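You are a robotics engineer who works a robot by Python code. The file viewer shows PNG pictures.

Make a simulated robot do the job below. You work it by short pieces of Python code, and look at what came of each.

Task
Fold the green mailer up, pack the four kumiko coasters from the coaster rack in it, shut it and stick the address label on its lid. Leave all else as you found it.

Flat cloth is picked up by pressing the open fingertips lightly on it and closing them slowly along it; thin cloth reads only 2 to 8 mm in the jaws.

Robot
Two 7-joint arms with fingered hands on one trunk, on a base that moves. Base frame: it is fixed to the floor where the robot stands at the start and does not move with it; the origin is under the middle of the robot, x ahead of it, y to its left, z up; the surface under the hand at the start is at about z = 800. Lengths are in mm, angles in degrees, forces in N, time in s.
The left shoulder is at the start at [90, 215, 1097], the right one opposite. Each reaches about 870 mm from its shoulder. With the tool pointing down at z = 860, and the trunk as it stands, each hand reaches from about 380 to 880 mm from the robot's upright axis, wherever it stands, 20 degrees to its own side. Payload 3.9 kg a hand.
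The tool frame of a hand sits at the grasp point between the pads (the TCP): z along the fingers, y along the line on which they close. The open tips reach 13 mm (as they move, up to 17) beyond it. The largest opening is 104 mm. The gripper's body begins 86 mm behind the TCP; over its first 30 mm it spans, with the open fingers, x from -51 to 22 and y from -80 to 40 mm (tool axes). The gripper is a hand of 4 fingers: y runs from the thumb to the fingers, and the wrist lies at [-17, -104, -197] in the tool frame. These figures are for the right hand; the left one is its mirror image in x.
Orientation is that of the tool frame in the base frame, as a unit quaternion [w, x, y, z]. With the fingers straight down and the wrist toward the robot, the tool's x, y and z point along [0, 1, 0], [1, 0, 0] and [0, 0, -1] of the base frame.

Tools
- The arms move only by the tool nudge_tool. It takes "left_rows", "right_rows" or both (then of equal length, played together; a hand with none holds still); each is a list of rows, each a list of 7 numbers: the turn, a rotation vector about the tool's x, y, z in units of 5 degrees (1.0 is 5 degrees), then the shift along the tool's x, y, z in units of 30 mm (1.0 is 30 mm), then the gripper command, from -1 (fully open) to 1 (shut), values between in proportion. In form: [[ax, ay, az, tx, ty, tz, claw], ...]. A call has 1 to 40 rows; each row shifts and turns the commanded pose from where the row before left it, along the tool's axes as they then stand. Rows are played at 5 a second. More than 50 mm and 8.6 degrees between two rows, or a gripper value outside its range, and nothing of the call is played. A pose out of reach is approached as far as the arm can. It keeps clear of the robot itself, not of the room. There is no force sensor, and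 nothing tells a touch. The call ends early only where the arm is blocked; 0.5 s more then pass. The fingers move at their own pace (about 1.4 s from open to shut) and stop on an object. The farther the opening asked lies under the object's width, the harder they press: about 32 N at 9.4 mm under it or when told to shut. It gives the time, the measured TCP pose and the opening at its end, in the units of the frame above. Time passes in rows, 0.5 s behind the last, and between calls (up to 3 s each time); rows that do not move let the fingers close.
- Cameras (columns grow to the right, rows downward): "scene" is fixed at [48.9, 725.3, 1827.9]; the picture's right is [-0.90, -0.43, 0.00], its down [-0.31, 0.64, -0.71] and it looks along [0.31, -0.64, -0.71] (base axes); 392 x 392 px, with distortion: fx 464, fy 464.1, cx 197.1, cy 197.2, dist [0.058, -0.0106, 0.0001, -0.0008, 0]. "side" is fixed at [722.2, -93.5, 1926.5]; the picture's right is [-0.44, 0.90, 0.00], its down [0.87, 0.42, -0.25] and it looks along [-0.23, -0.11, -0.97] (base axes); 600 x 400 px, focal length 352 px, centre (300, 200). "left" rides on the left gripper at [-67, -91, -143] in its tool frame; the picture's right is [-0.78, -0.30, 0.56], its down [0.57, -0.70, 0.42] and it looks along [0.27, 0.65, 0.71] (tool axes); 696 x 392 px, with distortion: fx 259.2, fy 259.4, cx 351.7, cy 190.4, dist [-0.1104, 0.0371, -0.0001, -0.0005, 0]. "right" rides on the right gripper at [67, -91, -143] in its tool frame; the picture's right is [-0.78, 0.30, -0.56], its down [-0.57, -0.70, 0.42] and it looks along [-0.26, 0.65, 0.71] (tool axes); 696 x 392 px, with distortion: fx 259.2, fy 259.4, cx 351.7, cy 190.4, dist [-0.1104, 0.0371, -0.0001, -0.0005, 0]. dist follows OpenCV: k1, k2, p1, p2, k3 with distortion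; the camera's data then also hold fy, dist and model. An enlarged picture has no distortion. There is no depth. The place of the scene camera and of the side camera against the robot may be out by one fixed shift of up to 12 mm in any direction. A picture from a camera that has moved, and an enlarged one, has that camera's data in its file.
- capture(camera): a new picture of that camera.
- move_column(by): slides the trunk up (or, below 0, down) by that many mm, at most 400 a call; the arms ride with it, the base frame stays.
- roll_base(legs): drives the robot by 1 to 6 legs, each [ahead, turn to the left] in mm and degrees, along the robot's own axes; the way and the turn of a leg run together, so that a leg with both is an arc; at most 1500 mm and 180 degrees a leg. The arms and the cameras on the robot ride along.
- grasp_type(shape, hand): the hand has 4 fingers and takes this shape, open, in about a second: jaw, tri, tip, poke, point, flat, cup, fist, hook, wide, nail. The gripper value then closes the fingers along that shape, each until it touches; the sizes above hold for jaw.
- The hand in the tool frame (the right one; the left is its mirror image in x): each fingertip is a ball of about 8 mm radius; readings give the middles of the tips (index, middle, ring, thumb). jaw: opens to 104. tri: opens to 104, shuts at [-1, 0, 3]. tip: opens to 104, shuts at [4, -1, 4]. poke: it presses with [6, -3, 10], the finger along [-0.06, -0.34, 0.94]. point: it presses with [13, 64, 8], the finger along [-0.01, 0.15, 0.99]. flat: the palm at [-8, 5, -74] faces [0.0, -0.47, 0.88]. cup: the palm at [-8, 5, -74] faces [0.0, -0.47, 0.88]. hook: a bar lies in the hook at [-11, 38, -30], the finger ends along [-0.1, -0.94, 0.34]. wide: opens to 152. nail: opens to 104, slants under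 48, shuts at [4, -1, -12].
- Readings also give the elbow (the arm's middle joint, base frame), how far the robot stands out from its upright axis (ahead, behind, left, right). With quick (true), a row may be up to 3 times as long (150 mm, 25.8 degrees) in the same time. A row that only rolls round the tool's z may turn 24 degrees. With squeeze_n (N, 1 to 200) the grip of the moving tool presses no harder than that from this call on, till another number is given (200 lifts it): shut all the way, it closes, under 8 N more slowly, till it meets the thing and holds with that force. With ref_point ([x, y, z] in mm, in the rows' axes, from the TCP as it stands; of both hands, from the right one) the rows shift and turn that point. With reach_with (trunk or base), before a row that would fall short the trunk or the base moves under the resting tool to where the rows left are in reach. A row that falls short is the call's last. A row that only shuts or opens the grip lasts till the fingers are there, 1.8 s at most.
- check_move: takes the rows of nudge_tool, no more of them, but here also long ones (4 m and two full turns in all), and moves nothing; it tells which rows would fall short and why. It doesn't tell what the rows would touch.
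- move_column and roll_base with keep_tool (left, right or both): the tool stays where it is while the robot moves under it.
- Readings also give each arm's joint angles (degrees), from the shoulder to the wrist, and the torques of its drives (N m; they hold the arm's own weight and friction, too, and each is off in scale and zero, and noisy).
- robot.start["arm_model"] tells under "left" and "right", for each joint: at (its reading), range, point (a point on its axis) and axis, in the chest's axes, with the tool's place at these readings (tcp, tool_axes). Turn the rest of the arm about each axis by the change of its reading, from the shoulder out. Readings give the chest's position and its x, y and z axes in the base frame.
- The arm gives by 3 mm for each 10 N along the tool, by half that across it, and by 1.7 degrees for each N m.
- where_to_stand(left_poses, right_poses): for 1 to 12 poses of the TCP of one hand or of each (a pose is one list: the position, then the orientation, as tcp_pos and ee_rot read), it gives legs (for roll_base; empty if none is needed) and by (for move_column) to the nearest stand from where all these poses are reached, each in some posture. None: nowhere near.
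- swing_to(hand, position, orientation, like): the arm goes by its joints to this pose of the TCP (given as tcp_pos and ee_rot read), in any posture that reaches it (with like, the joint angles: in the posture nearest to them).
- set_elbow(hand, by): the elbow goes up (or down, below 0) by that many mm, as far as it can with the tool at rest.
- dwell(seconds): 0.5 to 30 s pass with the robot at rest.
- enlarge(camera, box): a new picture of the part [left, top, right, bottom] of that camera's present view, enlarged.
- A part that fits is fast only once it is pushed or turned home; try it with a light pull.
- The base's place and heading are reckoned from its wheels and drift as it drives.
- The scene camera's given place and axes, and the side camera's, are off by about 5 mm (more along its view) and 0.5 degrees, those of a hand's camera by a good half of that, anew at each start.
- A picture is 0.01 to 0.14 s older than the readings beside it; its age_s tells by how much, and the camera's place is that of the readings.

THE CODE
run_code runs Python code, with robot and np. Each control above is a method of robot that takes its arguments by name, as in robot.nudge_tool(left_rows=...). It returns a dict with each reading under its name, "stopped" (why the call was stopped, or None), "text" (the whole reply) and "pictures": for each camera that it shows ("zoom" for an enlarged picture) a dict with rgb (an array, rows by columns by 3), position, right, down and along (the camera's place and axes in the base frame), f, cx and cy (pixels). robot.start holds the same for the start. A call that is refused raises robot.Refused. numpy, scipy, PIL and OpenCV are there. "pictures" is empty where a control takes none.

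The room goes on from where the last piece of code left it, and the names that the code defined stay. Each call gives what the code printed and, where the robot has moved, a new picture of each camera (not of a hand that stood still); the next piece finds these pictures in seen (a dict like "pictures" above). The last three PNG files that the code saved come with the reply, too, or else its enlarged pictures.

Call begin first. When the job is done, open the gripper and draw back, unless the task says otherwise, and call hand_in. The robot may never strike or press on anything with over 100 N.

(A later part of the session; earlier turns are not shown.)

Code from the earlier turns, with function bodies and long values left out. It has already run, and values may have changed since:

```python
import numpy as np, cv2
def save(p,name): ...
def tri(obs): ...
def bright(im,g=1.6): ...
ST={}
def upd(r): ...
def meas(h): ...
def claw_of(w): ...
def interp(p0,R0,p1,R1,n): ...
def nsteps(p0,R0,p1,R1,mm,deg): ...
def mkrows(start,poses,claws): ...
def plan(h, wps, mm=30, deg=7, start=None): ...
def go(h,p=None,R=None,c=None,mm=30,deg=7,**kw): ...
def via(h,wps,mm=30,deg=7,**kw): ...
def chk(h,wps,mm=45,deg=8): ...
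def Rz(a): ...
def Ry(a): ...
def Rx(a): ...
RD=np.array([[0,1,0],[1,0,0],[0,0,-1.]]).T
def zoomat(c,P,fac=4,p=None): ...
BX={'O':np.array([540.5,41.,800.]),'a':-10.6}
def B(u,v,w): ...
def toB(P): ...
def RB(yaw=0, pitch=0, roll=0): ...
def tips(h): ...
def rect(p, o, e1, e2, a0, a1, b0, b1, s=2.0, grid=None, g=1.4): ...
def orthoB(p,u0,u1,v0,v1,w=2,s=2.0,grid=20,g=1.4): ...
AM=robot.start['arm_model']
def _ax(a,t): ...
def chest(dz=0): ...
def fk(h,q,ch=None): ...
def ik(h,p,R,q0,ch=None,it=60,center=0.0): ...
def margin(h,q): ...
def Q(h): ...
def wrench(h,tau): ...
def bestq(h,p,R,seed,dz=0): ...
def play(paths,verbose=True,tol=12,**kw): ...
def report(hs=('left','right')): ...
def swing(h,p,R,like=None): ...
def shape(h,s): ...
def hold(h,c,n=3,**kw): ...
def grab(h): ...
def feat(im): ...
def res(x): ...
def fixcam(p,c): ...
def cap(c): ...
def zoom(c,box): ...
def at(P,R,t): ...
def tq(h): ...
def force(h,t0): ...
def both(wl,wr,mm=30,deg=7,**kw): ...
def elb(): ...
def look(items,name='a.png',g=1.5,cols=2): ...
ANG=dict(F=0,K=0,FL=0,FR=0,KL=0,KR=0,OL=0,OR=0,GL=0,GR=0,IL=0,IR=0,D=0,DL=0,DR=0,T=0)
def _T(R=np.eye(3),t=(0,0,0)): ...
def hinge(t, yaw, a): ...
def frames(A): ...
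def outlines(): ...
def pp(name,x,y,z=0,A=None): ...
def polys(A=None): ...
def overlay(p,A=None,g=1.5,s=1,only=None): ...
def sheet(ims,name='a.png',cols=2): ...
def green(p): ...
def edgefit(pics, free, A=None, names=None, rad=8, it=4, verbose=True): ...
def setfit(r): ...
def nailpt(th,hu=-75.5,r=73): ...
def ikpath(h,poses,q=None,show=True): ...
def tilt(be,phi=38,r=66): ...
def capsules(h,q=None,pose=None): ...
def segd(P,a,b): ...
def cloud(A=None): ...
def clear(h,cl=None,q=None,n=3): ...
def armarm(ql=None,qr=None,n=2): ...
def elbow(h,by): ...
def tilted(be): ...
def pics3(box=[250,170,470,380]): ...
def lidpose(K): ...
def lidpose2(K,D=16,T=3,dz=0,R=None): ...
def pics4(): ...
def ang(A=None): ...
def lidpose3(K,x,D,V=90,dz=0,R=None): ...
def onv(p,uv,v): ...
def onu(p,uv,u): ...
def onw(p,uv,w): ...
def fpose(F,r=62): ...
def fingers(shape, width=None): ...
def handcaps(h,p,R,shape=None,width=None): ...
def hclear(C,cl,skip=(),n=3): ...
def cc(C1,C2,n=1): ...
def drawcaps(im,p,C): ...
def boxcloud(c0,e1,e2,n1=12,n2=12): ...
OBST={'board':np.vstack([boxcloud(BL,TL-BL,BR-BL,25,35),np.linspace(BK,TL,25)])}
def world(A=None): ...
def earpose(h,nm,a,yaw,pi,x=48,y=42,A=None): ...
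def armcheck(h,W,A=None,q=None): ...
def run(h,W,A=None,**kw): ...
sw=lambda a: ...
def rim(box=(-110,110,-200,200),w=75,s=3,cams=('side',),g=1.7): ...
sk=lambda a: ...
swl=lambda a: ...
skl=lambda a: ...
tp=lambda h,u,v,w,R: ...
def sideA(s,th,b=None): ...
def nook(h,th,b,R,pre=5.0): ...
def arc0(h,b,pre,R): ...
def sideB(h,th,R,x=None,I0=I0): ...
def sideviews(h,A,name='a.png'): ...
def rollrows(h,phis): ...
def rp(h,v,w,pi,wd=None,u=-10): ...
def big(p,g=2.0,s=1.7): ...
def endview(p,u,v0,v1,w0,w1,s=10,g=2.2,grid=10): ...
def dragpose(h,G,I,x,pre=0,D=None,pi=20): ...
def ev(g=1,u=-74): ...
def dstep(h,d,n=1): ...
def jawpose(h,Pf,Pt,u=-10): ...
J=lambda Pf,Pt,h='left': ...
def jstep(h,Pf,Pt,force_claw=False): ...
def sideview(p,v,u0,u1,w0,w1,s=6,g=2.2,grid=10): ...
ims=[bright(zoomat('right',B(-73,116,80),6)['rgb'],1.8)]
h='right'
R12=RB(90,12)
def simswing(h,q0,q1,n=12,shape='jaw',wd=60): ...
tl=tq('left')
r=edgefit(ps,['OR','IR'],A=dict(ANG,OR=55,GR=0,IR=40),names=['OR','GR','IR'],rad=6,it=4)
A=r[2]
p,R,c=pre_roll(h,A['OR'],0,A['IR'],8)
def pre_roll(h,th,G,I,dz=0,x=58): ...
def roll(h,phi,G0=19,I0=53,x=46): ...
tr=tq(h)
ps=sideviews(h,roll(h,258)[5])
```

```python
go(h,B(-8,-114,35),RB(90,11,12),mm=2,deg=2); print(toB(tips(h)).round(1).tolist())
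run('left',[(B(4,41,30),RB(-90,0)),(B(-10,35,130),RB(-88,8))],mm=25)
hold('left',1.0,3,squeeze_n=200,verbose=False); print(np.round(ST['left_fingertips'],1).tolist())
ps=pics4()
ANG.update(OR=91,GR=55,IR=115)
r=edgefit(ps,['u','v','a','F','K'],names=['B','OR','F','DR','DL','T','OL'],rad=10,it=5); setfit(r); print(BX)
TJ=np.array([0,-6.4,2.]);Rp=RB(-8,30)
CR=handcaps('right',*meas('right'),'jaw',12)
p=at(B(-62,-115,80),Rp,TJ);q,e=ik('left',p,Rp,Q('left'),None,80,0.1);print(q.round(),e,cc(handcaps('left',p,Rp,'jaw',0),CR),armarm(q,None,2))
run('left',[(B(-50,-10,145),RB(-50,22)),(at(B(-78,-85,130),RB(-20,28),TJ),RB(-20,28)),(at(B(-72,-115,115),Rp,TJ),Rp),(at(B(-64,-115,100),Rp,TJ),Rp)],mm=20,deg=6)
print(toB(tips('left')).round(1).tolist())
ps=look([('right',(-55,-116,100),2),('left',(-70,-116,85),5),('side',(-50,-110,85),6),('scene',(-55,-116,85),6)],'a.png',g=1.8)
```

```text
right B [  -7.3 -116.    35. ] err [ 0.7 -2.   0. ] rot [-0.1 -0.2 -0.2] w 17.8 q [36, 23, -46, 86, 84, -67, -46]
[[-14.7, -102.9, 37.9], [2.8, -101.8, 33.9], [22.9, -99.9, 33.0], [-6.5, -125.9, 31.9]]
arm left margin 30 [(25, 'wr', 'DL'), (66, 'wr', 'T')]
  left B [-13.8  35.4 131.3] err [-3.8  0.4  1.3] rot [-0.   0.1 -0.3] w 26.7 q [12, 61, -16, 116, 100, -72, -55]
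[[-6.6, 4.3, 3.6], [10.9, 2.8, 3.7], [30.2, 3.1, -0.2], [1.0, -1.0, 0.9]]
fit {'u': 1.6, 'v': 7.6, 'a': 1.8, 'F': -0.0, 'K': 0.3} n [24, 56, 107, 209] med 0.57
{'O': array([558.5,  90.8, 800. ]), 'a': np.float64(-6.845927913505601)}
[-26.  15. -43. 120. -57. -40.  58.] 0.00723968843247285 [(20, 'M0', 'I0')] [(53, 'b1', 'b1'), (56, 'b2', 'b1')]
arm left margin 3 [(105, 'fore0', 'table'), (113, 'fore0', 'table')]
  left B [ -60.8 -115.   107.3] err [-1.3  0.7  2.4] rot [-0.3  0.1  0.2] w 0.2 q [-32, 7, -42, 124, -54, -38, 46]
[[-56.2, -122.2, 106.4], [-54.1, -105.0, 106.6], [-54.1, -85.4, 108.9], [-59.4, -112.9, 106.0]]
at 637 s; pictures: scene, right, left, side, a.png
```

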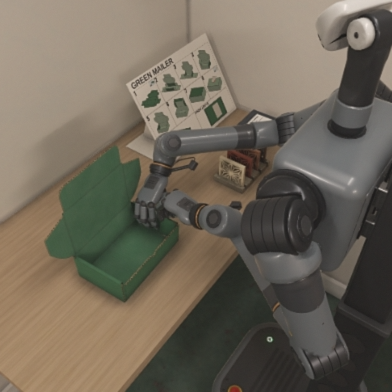

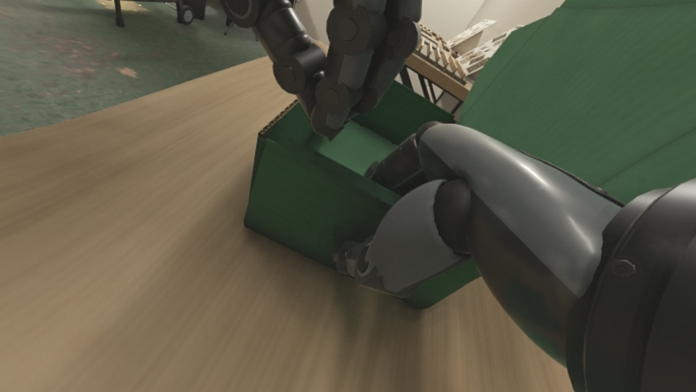

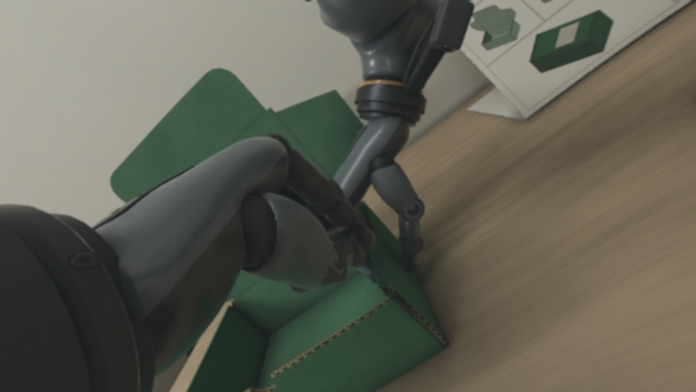

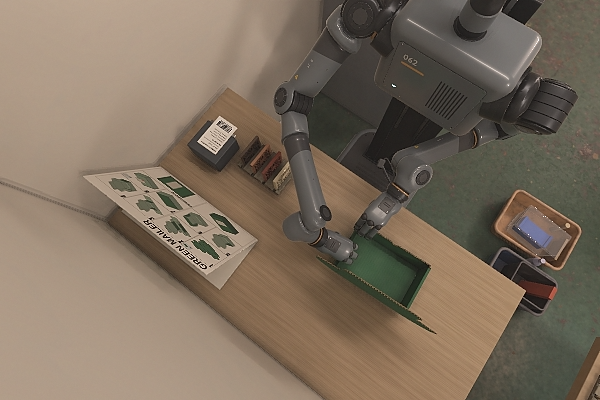

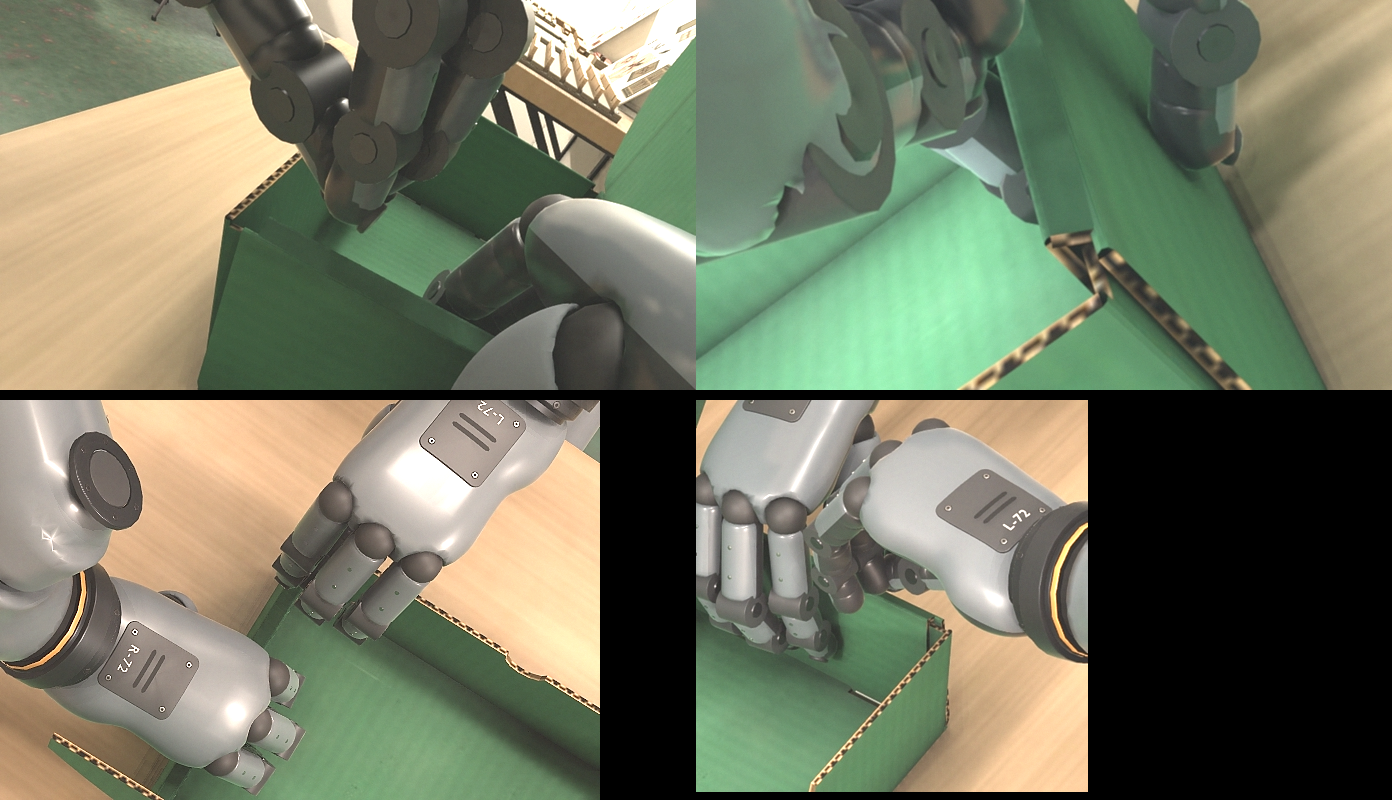

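```python
zr,zl,zs,zc=ps
ap=toB(tri([(zl,(351,240)),(zc,(232,220))])); print(ap.round(1)); print(toB(tips('right')).round(1).tolist())
hold('right',1.0,3,squeeze_n=10,verbose=False)
dv=ap[1]-toB(tips('left'))[3][1]; vv=-115+dv; print(vv)
go('left',at(B(-64,vv,90),Rp,TJ),mm=3,verbose=False); tl=tq('left'); ims=[]
for w in (83,77,72,67,62):
    go('left',at(B(-64.5,vv,w),Rp,TJ),mm=3,verbose=False,tol=30)
    F=force('left',tl)
    print(w,F.round(1),toB(tips('left'))[[0,1,3]].round(1).tolist(),'R',ST['right_gripper_width'])
    ims.append(bright(zoomat('left',B(-73,-116,80),6)['rgb'],1.7))
    if F[2]>33 or abs(toB(tips('left'))[3][1]-ap[1])>5: break
sheet(ims[-3:]+[bright(zoomat('scene',B(-30,-112,30),6)['rgb'],1.8)],'a.png',2)
```

```text
Traceback (most recent call last):
  File "code135", line 2, in <module>
    ap=toB(tri([(zl,(351,240)),(zc,(232,220))])); print(ap.round(1)); print(toB(tips('right')).round(1).tolist())
ValueError: setting an array element with a sequence. The requested array has an inhomogeneous shape after 1 dimensions. The detected shape was (2,) + inhomogeneous part.
at 637 s; pictures: none, as the robot has not moved
```

```python
zr,zl,zs,zc=ps
t_=tri([(zl,(351,240)),(zc,(232,220))]); ap=toB(t_[0]); print(ap.round(1),t_[1]); print(toB(tips('right')).round(1).tolist())
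assert -119<ap[1]<-110
hold('right',1.0,3,squeeze_n=10,verbose=False)
dv=ap[1]-toB(tips('left'))[3][1]; vv=-115+dv; print(vv)
go('left',at(B(-64,vv,90),Rp,TJ),mm=3,verbose=False); tl=tq('left'); ims=[]
for w in (83,77,72,67,62):
    go('left',at(B(-64.5,vv,w),Rp,TJ),mm=3,verbose=False,tol=30)
    F=force('left',tl)
    print(w,F.round(1),toB(tips('left'))[[0,1,3]].round(1).tolist(),'R',ST['right_gripper_width'])
    ims.append(bright(zoomat('left',B(-73,-116,80),6)['rgb'],1.7))
    if F[2]>33 or abs(toB(tips('left'))[3][1]-ap[1])>5: break
sheet(ims[-3:]+[bright(zoomat('scene',B(-30,-112,30),6)['rgb'],1.8)],'a.png',2)
```

```text
[ -76.6 -113.6   82.5] [0.04586272939889632, 0.04586272939897687]
[[-16.8, -106.9, 37.8], [2.3, -106.9, 34.5], [22.0, -103.6, 34.7], [-8.6, -127.7, 32.7]]
-115.27622438658518
83 [-0.5 -0.2  4.2] [[-57.1, -124.2, 91.1], [-55.5, -106.3, 91.1], [-62.0, -114.2, 93.2]] R 11.7
77 [-1.9  0.8 11.6] [[-55.8, -126.2, 89.3], [-53.7, -108.4, 90.6], [-59.7, -116.5, 91.6]] R 11.7
72 [-5.6  0.6 18.5] [[-56.9, -125.9, 90.9], [-55.4, -108.3, 90.4], [-62.0, -115.8, 93.0]] R 11.6
67 [-2.7 -0.5 21.9] [[-56.1, -125.6, 88.6], [-53.7, -107.9, 88.5], [-59.9, -116.3, 90.9]] R 11.5
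62 [-3.9 -1.1 28.7] [[-58.0, -126.6, 87.4], [-55.6, -109.0, 87.3], [-61.0, -117.4, 90.4]] R 11.5
at 643 s; pictures: scene, left, side, a.png
```

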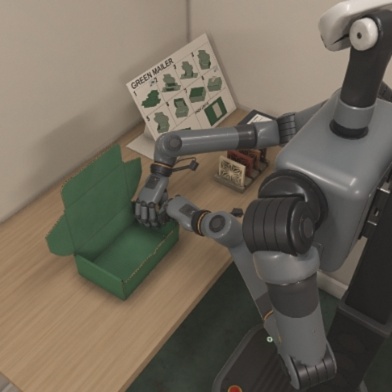

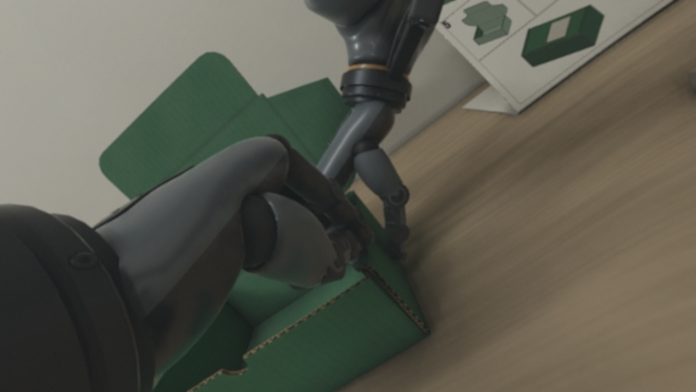

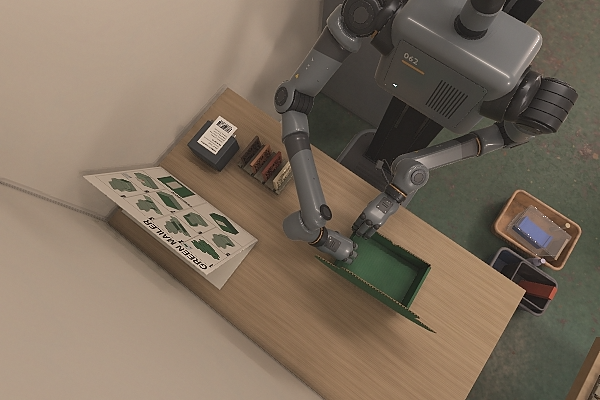

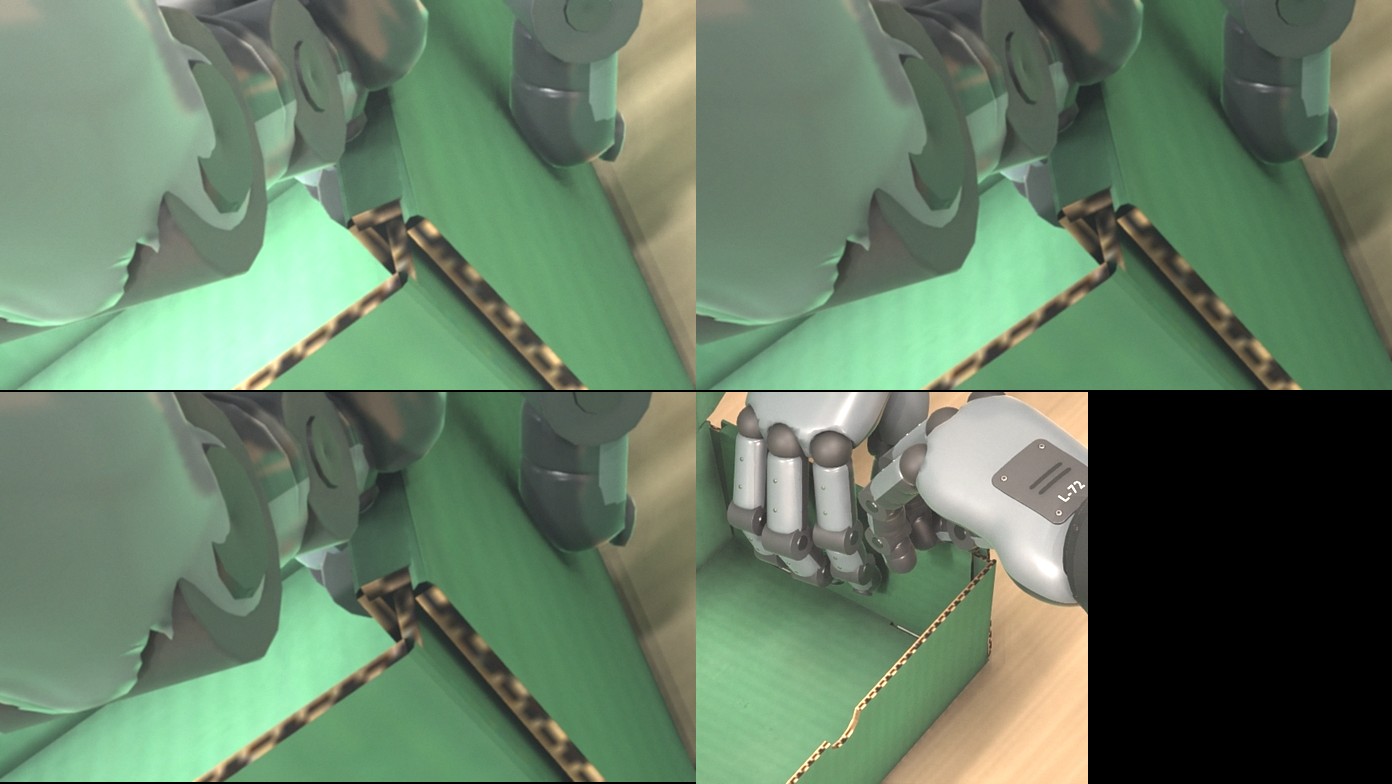

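```python
go('left',at(B(-64.5,vv+2,57),Rp,TJ),mm=3,verbose=False,tol=35)
print(force('left',tl).round(1),toB(tips('left'))[[0,1,3]].round(1).tolist())
hold('right',1.0,5,squeeze_n=25,verbose=False); print(ST['right_gripper_width'],toB(tips('right')).round(1).tolist())
upd(robot.dwell(seconds=2))
ims=[bright(zoomat('left',B(-73,-116,80),6)['rgb'],1.7)]
hold('right',claw_of(28),5,verbose=False)
go('left',at(B(-64.5,vv+1,80),Rp,TJ),mm=3,verbose=False,tol=30)
go('left',at(B(-66,vv+1,102),Rp,TJ),mm=4,tol=30)
ims.append(bright(zoomat('left',B(-73,-116,80),6)['rgb'],1.7))
ims.append(bright(zoomat('scene',B(-10,-112,30),6)['rgb'],1.8)); ims.append(bright(zoomat('side',B(0,-112,30),6)['rgb'],1.8))
sheet(ims,'a.png',2)
```

```text
[-6.1 -2.7 35.4] [[-58.6, -126.6, 84.7], [-56.3, -107.9, 86.0], [-62.6, -118.2, 90.7]]
8.7 [[-19.6, -109.2, 34.8], [0.3, -109.0, 32.2], [19.5, -109.5, 31.5], [-10.0, -130.1, 29.5]]
  left B [ -61.1 -114.   108.8] err [0.4 0.9 1.9] rot [-0.2  0.2  0.2] w 0.2 q [-28, 14, -44, 125, -54, -42, 52]
at 654 s; pictures: scene, right, left, side, a.png
```

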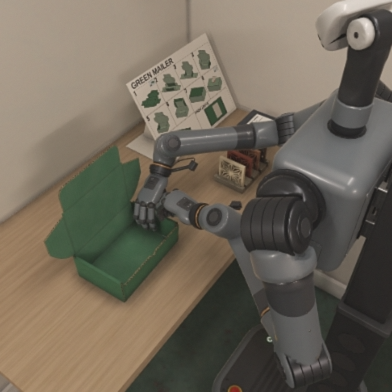

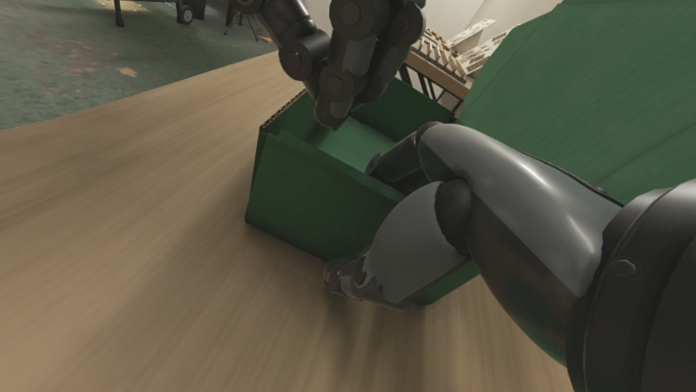

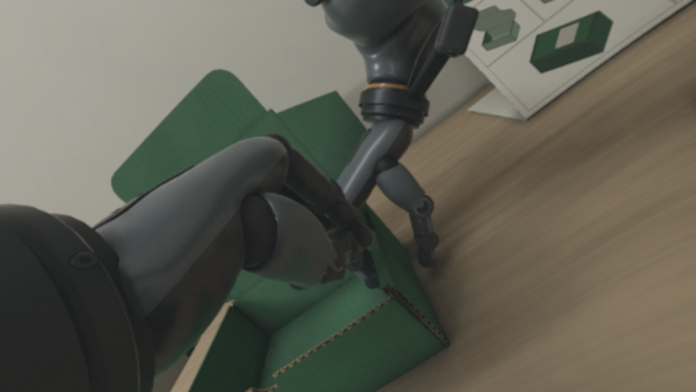

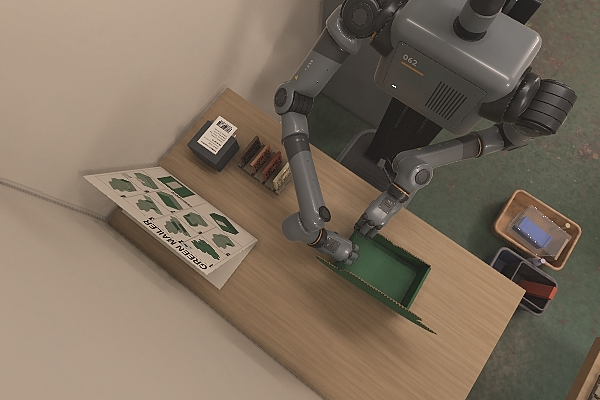

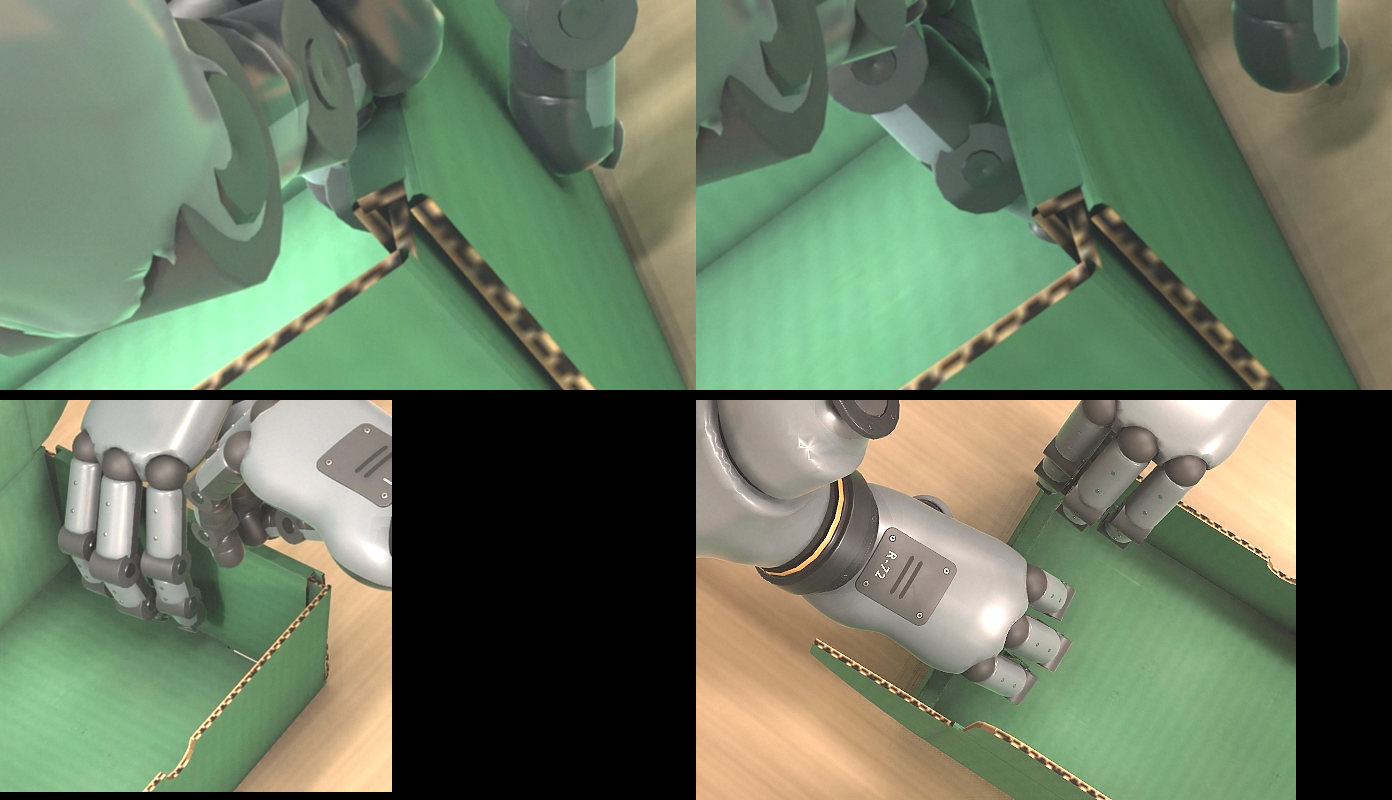

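```python
run('left',[(at(B(-80,-105,130),RB(-15,28),TJ),RB(-15,28)),(B(-60,20,160),RB(-50,22)),(B(-40,200,170),RB(-85,12))],mm=30)
hold(h,claw_of(45),3,verbose=False)
run(h,[(B(-10,-120,60),RB(90,10,6)),(B(-10,-135,135),RB(90,8,0)),(B(-30,-260,190),RB(70,10,0))],mm=25)
elb()
ANG.update(OR=90,GR=87,IR=93,FR=90,KR=90,FL=90,KL=90)
ps=pics4()
r=edgefit(ps,['u','v','a','F','K','D'],names=['B','OR','F','DR','DL','T','OL','K','D'],rad=8,it=5); setfit(r); print(BX,ANG)
ps=look([('scene',(0,0,40),4),('side',(0,0,40),4),('scene',(-30,-470,50),6),('side',(-30,-470,50),6)],'a.png',g=1.6)
```

```text
arm left margin 7 [(126, 'fore0', 'table'), (184, 'fore', 'F')]
  left B [-40.8 201.4 171.2] err [-0.8  1.4  1.2] rot [-0.3 -0.   0.2] w 0.2 q [-58, 129, 6, 92, 12, 63, 44]
arm right margin 15 [(62, 'wr', 'DR'), (124, 'wr', 'DR')]
  right B [ -28.6 -260.8  193.3] err [ 1.4 -0.8  3.3] rot [-0.  -0.2 -0.2] w 43.1 q [20, 51, -25, 129, 76, -66, -20]
  elbows [-301.  303.  564.] [-336. -593.  275.]
fit {'u': 0.5, 'v': -0.0, 'a': -0.4, 'F': 0.2, 'K': -2.1, 'D': 2.9} n [37, 121, 147, 136] med 0.77
{'O': array([559. ,  90.7, 800. ]), 'a': np.float64(-7.2152328583005465)} {'F': np.float64(85.57361194946287), 'K': np.float64(85.41191783488883), 'FL': 90, 'FR': 90, 'KL': 90, 'KR': 90, 'OL': 90, 'OR': 90, 'GL': 88, 'GR': 87, 'IL': 92, 'IR': 93, 'D': np.float64(2.884176076833848), 'DL': 0, 'DR': 0, 'T': 3}
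at 662 s; pictures: scene, right, left, side, a.png
```

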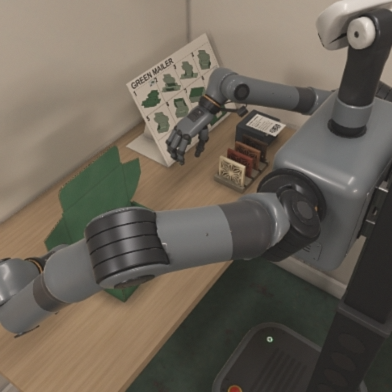

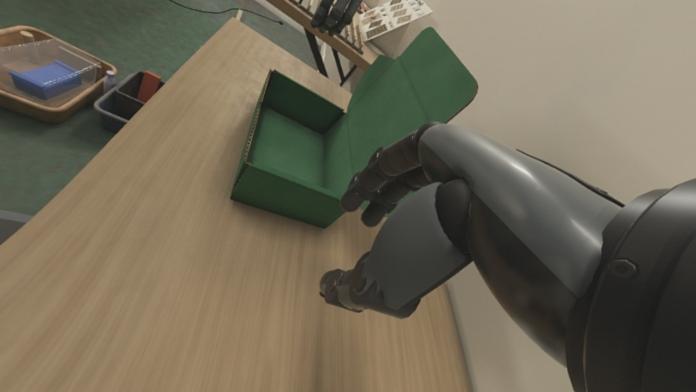

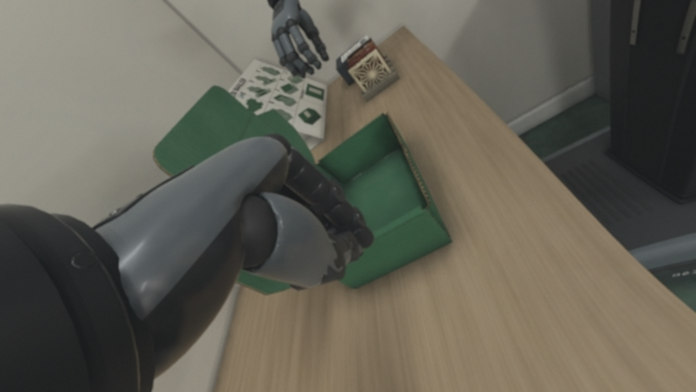

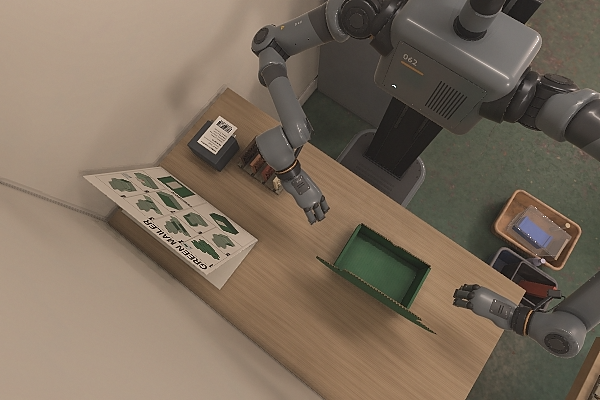

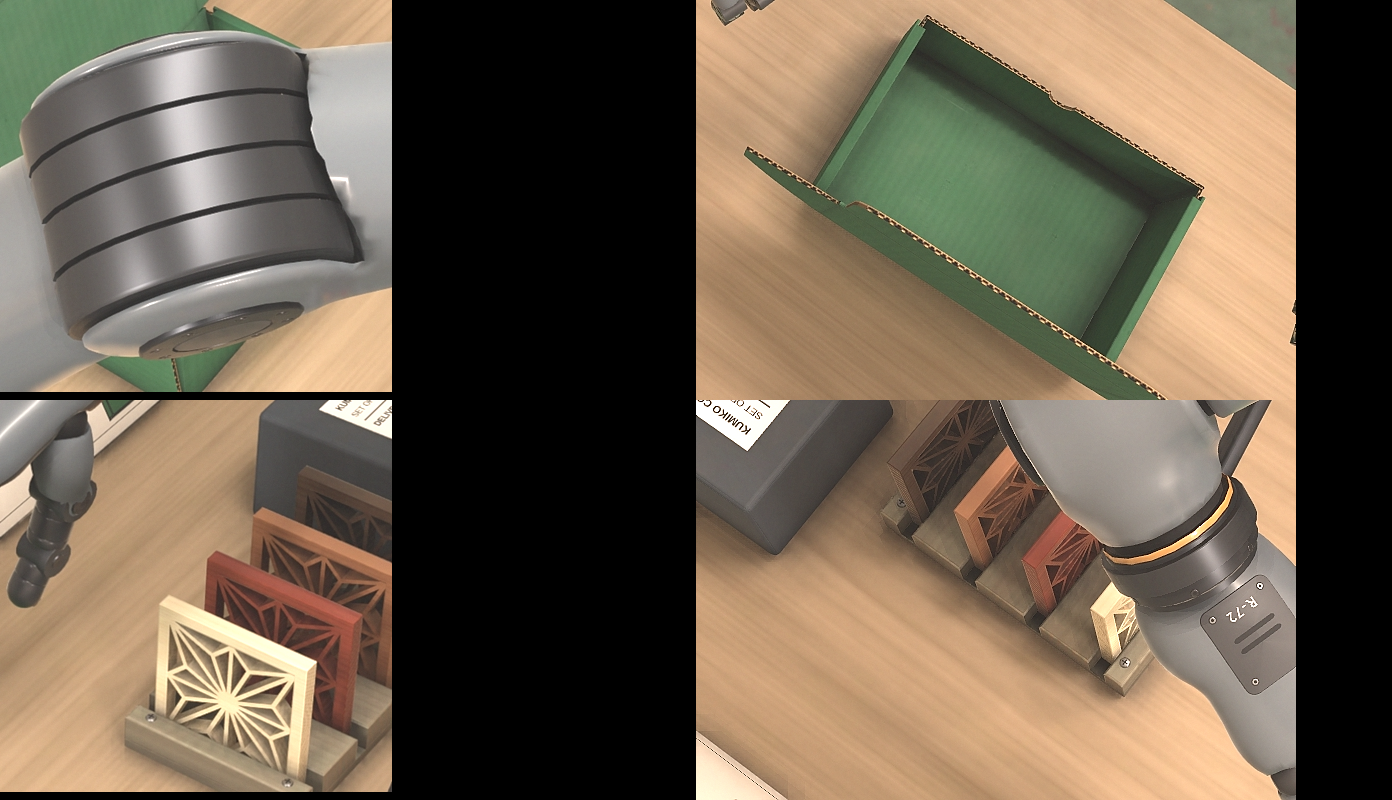

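```python
run('right',[(B(40,-330,260),RB(20,10,0))],mm=35)
elbow('left',-200)
zs=zoomat('side',B(-85,-470,60),6); zc=zoomat('scene',B(-85,-470,60),6); zl=zoomat('left',B(-85,-450,60),6); zr=cap('right')
sheet([big(zs,1.5,1.3),big(zc,1.6,1.5),big(zl,1.6,1),big(zr,1.6,1)],'a.png',2)
```

```text
arm right margin 11 [(193, 'fore0', 'rack')]
  right B [  40.6 -331.   259.3] err [ 0.6 -1.  -0.7] rot [-0.   0.2  0. ] w 43.1 q [22, 50, -23, 132, 38, -76, 32]

  left B [-42.3 201.  170.7] err [-0.5  1.2  0.7] rot [-0.2 -0.1  0.2] w 0.2 q [-65, 124, 17, 90, 5, 62, 49]
  elbows [-316.  311.  546.] [-326. -590.  275.]
at 665 s; pictures: scene, right, side, a.png
```

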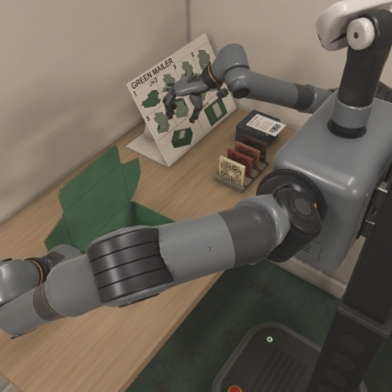

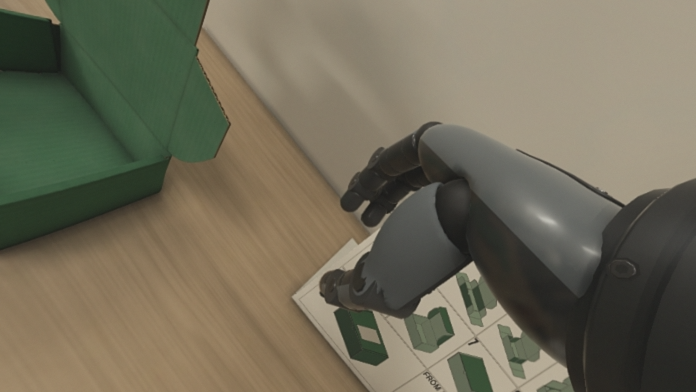

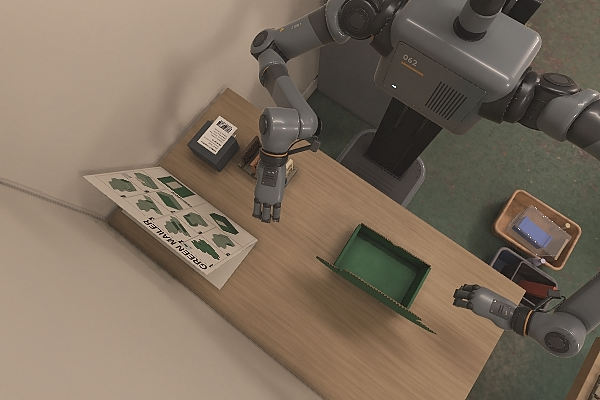

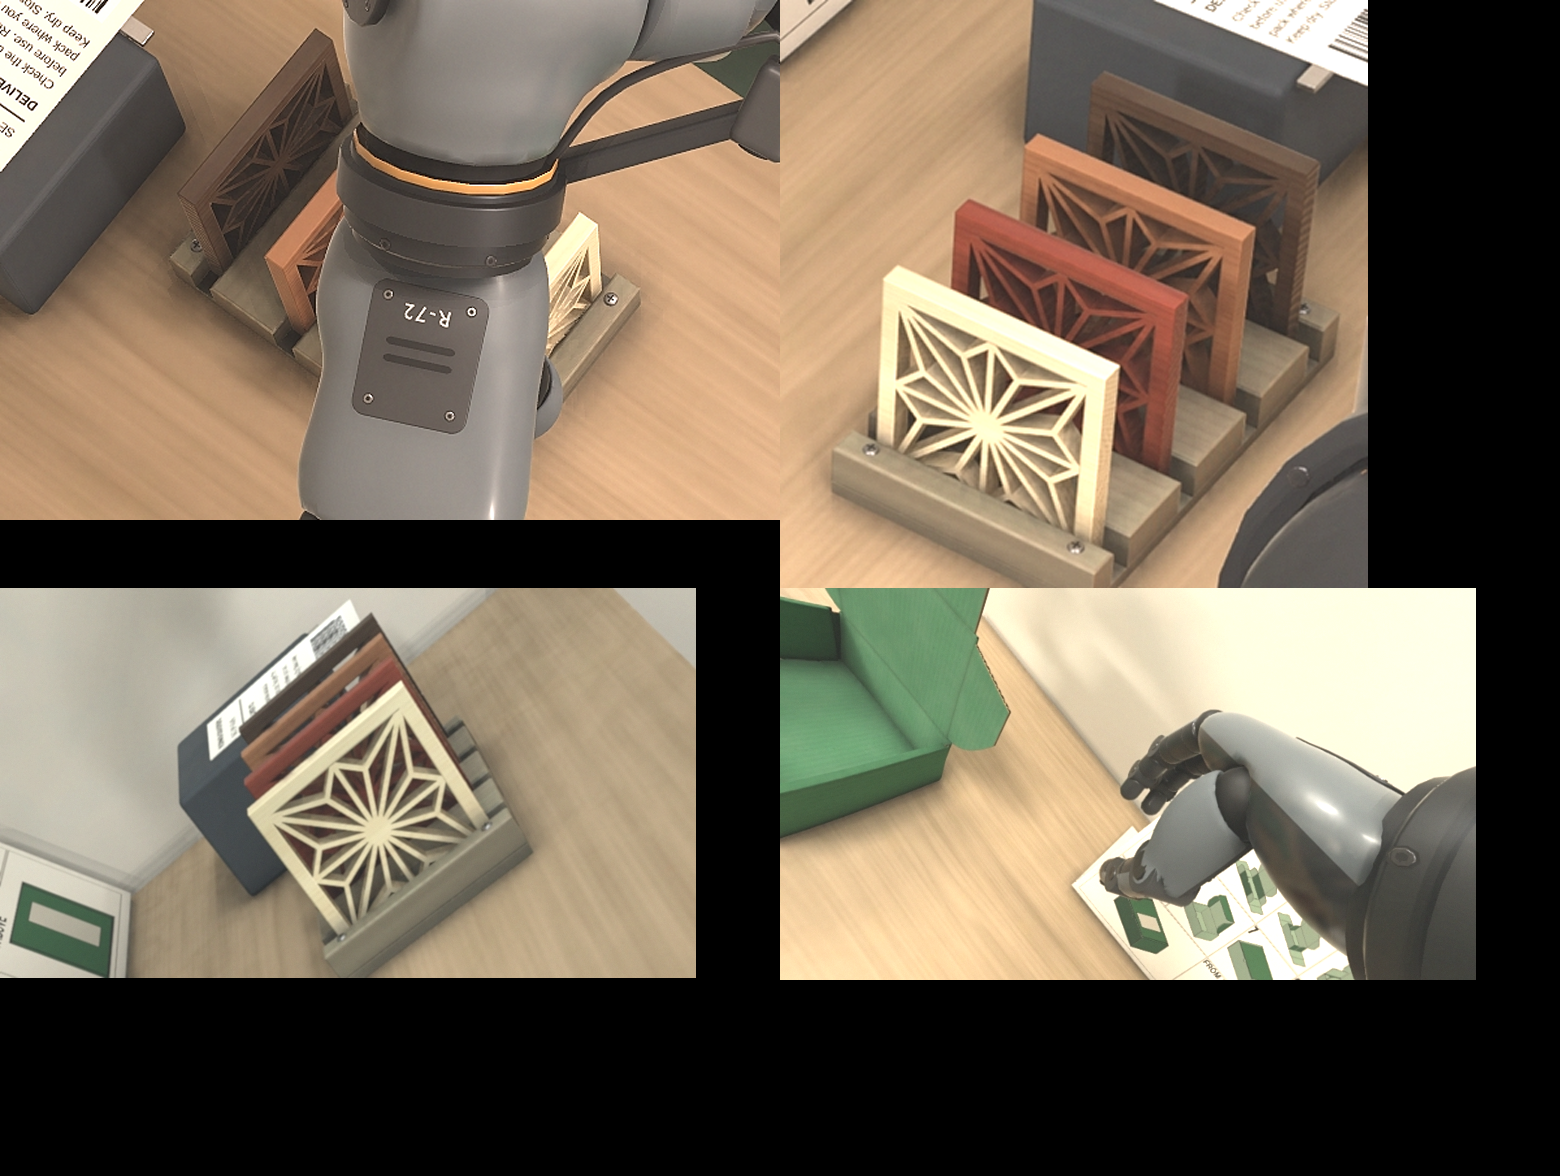

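```python
S=lambda x,y:((x-780)/1.5,y/1.5)
for a,b in ((S(884,277),(248,225)),(S(1108,378),(402,95))):
    t_=tri([(zc,a),(zl,b)]);print(toB(t_[0]).round(1),np.round(t_[1],1))
t_=tri([(zc,S(1120,366)),(zs,(582/1.3,212/1.3))]);print('far front',toB(t_[0]).round(1),np.round(t_[1],1))
t_=tri([(zc,S(1025,145)),(zs,(280/1.3,270/1.3))]);print('orange nb',toB(t_[0]).round(1),np.round(t_[1],1))
t_=tri([(zc,S(1090,82)),(zs,(192/1.3,201/1.3))]);print('dark nb',toB(t_[0]).round(1),np.round(t_[1],1))
for nm,a,b in (('cream',(884,277),(1108,378)),('red',(955,210),(1175,306)),('orange',(1025,145),(1243,237)),('dark',(1090,82),(1308,168))):
    A_,B_=onw(zc,S(*a),96),onw(zc,S(*b),96);print(nm,np.round(A_,1),np.round(B_,1),round(np.linalg.norm(A_-B_),1),round(np.degrees(np.arctan2(*(A_-B_)[[1,0]])),1))
for uv in ((833,448),(1098,573),(1338,313)): print('base',np.round(onw(zc,S(*uv),22),1))
```

```text
[ -44.1 -406.5   94.5] [0.6 0.6]
[-133.9 -401.3   95.1] [0.1 0.1]
far front [-134.4 -407.2   96. ] [0.7 0.7]
orange nb [ -48.6 -494.9   95.2] [0.9 0.9]
dark nb [ -52.  -539.7   96.5] [0.6 0.6]
cream [ -44.3 -405.3   96. ] [-134.2 -400.4   96. ] 90.1 -3.1
red [ -46.7 -449.9   96. ] [-135.8 -445.3   96. ] 89.2 -3.0
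orange [ -49.5 -495.    96. ] [-138.5 -490.7   96. ] 89.1 -2.7
dark [ -51.4 -539.6   96. ] [-140.3 -537.2   96. ] 88.9 -1.5
base [ -34.  -391.8   22. ]
base [-144.  -386.1   22. ]
base [-152.5 -554.5   22. ]
at 665 s; pictures: none, as the robot has not moved
```

```python
KO=B(-89.2,-403.4,0); KA=BX['a']-3.1
def Kp(x,y,z): return KO+Rz(KA)@np.array([x,y,z],float)
def toK(P): return (np.array(P)-KO)@Rz(KA)
def RK(yaw=0,pitch=0,roll=0): return Rz(KA+yaw)@Ry(-pitch)@Rx(roll)@RD
print('shoulders',toB(fk('left',Q('left'))[2][1]).round(),toB(fk('right',Q('right'))[2][1]).round())
cl={k:v for k,v in world().items() if k!='rack'}
rng=np.random.default_rng(0)
def sols(h,p,R,n=14):
    rg=np.array(AM[h]['range']);o=[]
    for k in range(n):
        q,e=ik(h,p,R,rg[:,0]+(rg[:,1]-rg[:,0])*rng.uniform(.2,.8,7),None,90,0.2)
        if e<1 and not any(np.abs(q-x).max()<25 for x in o): o.append(q)
    return o
for hh in ('left','right'):
  for be in (5,15):
    for i in (0,3):
        R=RK(0,0,-(90-be));p=Kp(0,-45*i-2,68)
        print(hh,be,i,hclear(handcaps(hh,p,R,'jaw',100),cl,n=1))
        for q in sols(hh,p,R):
            print('    ',q.round(),'m',round(margin(hh,q)),'el',toB(fk(hh,q)[2][3]).round(),hclear({k:v for k,v in capsules(hh,q).items() if k in('upper','fore0','fore','wr')},cl,n=1))
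```

```text
shoulders [-429.   62.  454.] [-430. -380.  444.]
left 5 0 [(24, 'R1', 'table')]
     [ 23.  19. -70.  95. 115.  20.   1.] m 42 el [-276.  115.  187.] [(26, 'wr', 'table')]
     [ -5.  -0. -53.  83.  -2.   5.  85.] m 23 el [-417.   39.  153.] [(26, 'wr', 'table')]
     [  37.   19.  -87.   74.  -93.  -34. -130.] m 42 el [-220.  102.  220.] [(-11, 'fore', 'table')]
     [ -5.  -0. -50.  92.  49.  -5.  34.] m 23 el [-420.   43.  153.] [(26, 'wr', 'table')]
left 5 3 [(24, 'R1', 'table')]
     [  5. -21. -48.  67.  70.   1.   7.] m 2 el [-378.  -62.  183.] [(26, 'wr', 'table')]
     [  4. -23. -51.  63.  40.   5.  36.] m 0 el [-385.  -70.  186.] [(26, 'wr', 'table')]
     [  40.   -8.  -85.   44.  -97.  -32. -126.] m 15 el [-241.  -36.  222.] [(-7, 'fore', 'table')]
left 15 0 [(26, 'R2', 'table')]
     [   9.   11.  -51.   82. -130.    1. -136.] m 34 el [-344.   92.  160.] [(25, 'fore', 'table')]
     [ -5.   0. -54.  88. -13.  -7.  90.] m 23 el [-419.   42.  153.] [(51, 'fore', 'table')]
     [ -8.  -3. -51.  92.   8. -11.  64.] m 20 el [-436.   28.  155.] [(61, 'wr', 'table')]
     [  58.   19. -111.   82.  -58.  -46. -144.] m 28 el [-151.   78.  292.] [(18, 'fore', 'table')]
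left 15 3 [(26, 'R2', 'table')]
     [  25.   -9.  -66.   52.  -97.  -15. -158.] m 14 el [-292.  -26.  191.] [(9, 'fore', 'table')]
     [  18.  -13.  -53.   54. -123.   -7. -148.] m 10 el [-321.  -34.  183.] [(15, 'fore', 'table')]
     [  57.   -6. -108.   55.  -51.  -40. -145.] m 17 el [-189.  -42.  272.] [(18, 'fore', 'table')]
right 5 0 [(-12, 'cam', 'table')]
     [-12.   4. -37.  87. -91. -86.  17.] m 27 el [-475. -378.  154.] [(0, 'fore', 'table')]
right 5 3 [(-12, 'cam', 'table')]
     [-18.  16. -25.  96. -83. -74.  19.] m 39 el [-511. -442.  167.] [(1, 'fore', 'table')]
right 15 0 [(17, 'cam', 'table')]
     [-13.   4. -37.  94. -83. -84.  17.] m 27 el [-483. -380.  155.] [(34, 'fore', 'table')]
right 15 3 [(17, 'cam', 'table')]
     [-18.  20. -27. 103. -71. -75.  18.] m 40 el [-513. -459.  172.] [(34, 'fore', 'table')]
     [  -3.   46.  -36.  122.  135.   97. -168.] m 4 el [-442. -577.  228.] [(93, 'wr', 'table')]
     [  92.   29. -144.  106. -135.   99.  -88.] m 3 el [-133. -436.  463.] [(93, 'wr', 'table')]
at 665 s; pictures: none, as the robot has not moved
```

```python
OBST['rack']=np.array([Kp(x,y,z) for x in np.linspace(-55,55,8) for y in np.linspace(-160,15,12) for z in (20,96)])
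cl=world()
qLn=np.array([11,62,-12,110,105,-79,-65.]); qRn=np.array([25,45,-38,105,83,-67,-53.])
def handover(c,RL):
    # c coaster centre (world), RL left-hand orientation; right hand comes along left tool +x
    xL,yL,zL=RL.T; zR=xL; yR=-zL; xR=np.cross(yR,zR); RR=np.c_[xR,yR,zR]
    return (c-zL*2,RL),(c-zR*(45-10+3)+xR*5,RR)
def armC(h,q): return {k:v for k,v in capsules(h,q).items() if k in('upper','fore0','fore','wr')}
Rpick=RK(90,0); q0,e=ik('right',Kp(0,-4,200),Rpick,qRn,None,80,0.1); print('pick',q0.round(),e)
res_=[]
for yaw in (-90,-70,-50):
  for pi in (0,20):
    for ro in (0,-20):
      for c in ((-20,-240,260),(-40,-200,260)):
        RL=RB(yaw,pi,ro);(pL,RL),(pR,RR)=handover(B(*c),RL)
        ql,el=ik('left',pL,RL,qLn,None,80,0.1)
        q=q0.copy()
        for p_,R_ in interp(Kp(0,-4,200),Rpick,pR,RR,6): q,er=ik('right',p_,R_,q,None,30,0.05)
        print(yaw,pi,ro,c,'L',round(el),ql.round(),'R',round(er),q.round(),'el',toB(fk('right',q)[2][3]).round(),hclear(armC('right',q),cl,n=1),hclear(handcaps('left',pL,RL,'jaw',104),cl,n=1)[0][0],armarm(ql,q,1)[0][0])
```

```text
pick [ 10.  77.  -9. 128. 108. -74. -50.] 4.6490080548820554e-05
-90 0 0 (-20, -240, 260) L 0 [ 61.  43. -51. 116.  84. -70.  -8.] R 0 [-31.   9. -45. 125.  24.  41. -48.] el [-576. -385.  184.] [(113, 'wr', 'table')] 113 89
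-90 0 0 (-40, -200, 260) L 0 [ 56.  50. -47. 124.  86. -70.  -9.] R 0 [-37.   1. -50. 121.  11.  43. -45.] el [-596. -341.  198.] [(113, 'wr', 'table')] 116 89
-90 0 -20 (-20, -240, 260) L 0 [ 63.  37. -48. 100. 102. -77. -12.] R 0 [-57. -19. -50. 130. -32.  16.  -9.] el [-619. -225.  265.] [(193, 'fore0', 'table')] 94 89
-90 0 -20 (-40, -200, 260) L 0 [ 58.  45. -45. 109. 105. -77. -11.] R 0 [-64. -18. -59. 129. -28.  20. -20.] el [-638. -216.  292.] [(200, 'wr', 'table')] 84 89
-90 20 0 (-20, -240, 260) L 0 [ 41.  41. -37. 120.  84. -60. -20.] R 0 [-33.  11. -41. 126.   9.  32. -48.] el [-585. -396.  189.] [(116, 'fore0', 'table')] 87 89
-90 20 0 (-40, -200, 260) L 0 [ 35.  47. -31. 127.  88. -61. -22.] R 0 [-38.   3. -46. 123.  -5.  34. -44.] el [-604. -349.  202.] [(124, 'wr', 'table')] 96 89
-90 20 -20 (-20, -240, 260) L 0 [ 46.  35. -34. 104. 103. -73. -24.] R 0 [-55. -17. -47. 129. -47.  16. -11.] el [-619. -236.  257.] [(183, 'fore0', 'table')] 48 89
-90 20 -20 (-40, -200, 260) L 0 [ 40.  41. -30. 111. 106. -74. -24.] R 0 [-63. -18. -57. 128. -41.  18. -25.] el [-638. -222.  287.] [(205, 'wr', 'table')] 50 89
-70 0 0 (-20, -240, 260) L 0 [ 59.  44. -53. 123.  67. -69.  18.] R 0 [ -39.  -11.   -9.  130.  131.  -46. -129.] el [-584. -300.  201.] [(80, 'wr', 'rack')] 127 89
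-70 0 0 (-40, -200, 260) L 0 [ 53.  51. -48. 131.  69. -70.  17.] R 0 [ -45.  -11.  -17.  131.  131.  -46. -136.] el [-603. -289.  216.] [(113, 'wr', 'rack')] 110 89
-70 0 -20 (-20, -240, 260) L 0 [ 56.  42. -46. 112.  88. -69.  12.] R 0 [-35.  13. -35. 141.   6.   2. -14.] el [-595. -405.  196.] [(138, 'upper', 'table')] 96 89
-70 0 -20 (-40, -200, 260) L 0 [ 51.  49. -42. 120.  90. -70.  11.] R 0 [-40.   7. -43. 138. -12.   5.  -6.] el [-614. -370.  207.] [(149, 'fore0', 'table')] 90 89
-70 20 0 (-20, -240, 260) L 0 [ 36.  42. -41. 130.  55. -57.   9.] R 0 [ -34.   -4.   -6.  132.  124.  -48. -135.] el [-575. -338.  187.] [(66, 'wr', 'rack')] 118 89
-70 20 0 (-40, -200, 260) L 0 [ 29.  48. -35. 137.  58. -57.   6.] R 0 [ -39.   -4.  -14.  133.  124.  -47. -141.] el [-595. -329.  199.] [(94, 'wr', 'rack')] 116 89
-70 20 -20 (-20, -240, 260) L 0 [ 38.  41. -35. 119.  85. -58.  -1.] R 0 [-32.  19. -35. 140.  -4.   3. -19.] el [-585. -437.  196.] [(138, 'upper', 'table')] 68 89
-70 20 -20 (-40, -200, 260) L 0 [ 32.  47. -30. 126.  88. -59.  -3.] R 0 [-36.  12. -42. 137. -22.   5. -11.] el [-604. -398.  201.] [(141, 'fore0', 'table')] 79 89
-50 0 0 (-20, -240, 260) L 0 [ 60.  44. -57. 127.  52. -75.  43.] R 0 [ -26.   -2.    1.  126.  128.  -55. -105.] el [-541. -357.  170.] [(33, 'wr', 'rack')] 107 89
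-50 0 0 (-40, -200, 260) L 0 [ 53.  50. -53. 135.  53. -76.  42.] R 0 [ -31.   -2.   -6.  128.  128.  -52. -110.] el [-563. -349.  180.] [(51, 'wr', 'rack')] 92 89
-50 0 -20 (-20, -240, 260) L 0 [ 52.  45. -47. 122.  69. -67.  38.] R 0 [-25.  25.  -7. 143. 105. -24. -73.] el [-550. -487.  195.] [(116, 'wr', 'rack')] 102 89
-50 0 -20 (-40, -200, 260) L 0 [ 45.  51. -42. 130.  71. -67.  36.] R 40 [-26.  31. -16. 144. 101. -13. -75.] el [-552. -512.  208.] [(111, 'wr', 'rack')] 85 93
-50 20 0 (-20, -240, 260) L 0 [ 32.  35. -46. 134.  25. -67.  32.] R 0 [ -21.    2.    4.  124.  126.  -63. -116.] el [-519. -385.  163.] [(30, 'wr', 'rack')] 118 89
-50 20 0 (-40, -200, 260) L 0 [ 24.  40. -42. 141.  27. -67.  29.] R 0 [ -26.    2.   -3.  128.  125.  -59. -120.] el [-541. -379.  170.] [(40, 'wr', 'rack')] 106 89
-50 20 -20 (-20, -240, 260) L 0 [ 31.  41. -39. 130.  53. -54.  28.] R 0 [-25.  26.  -6. 143. 106. -29. -92.] el [-546. -494.  196.] [(119, 'wr', 'rack')] 97 89
-50 20 -20 (-40, -200, 260) L 0 [ 24.  47. -33. 137.  57. -54.  25.] R 43 [-25.  31. -15. 144. 102. -19. -93.] el [-550. -512.  207.] [(112, 'wr', 'rack')] 91 91
at 665 s; pictures: none, as the robot has not moved
```

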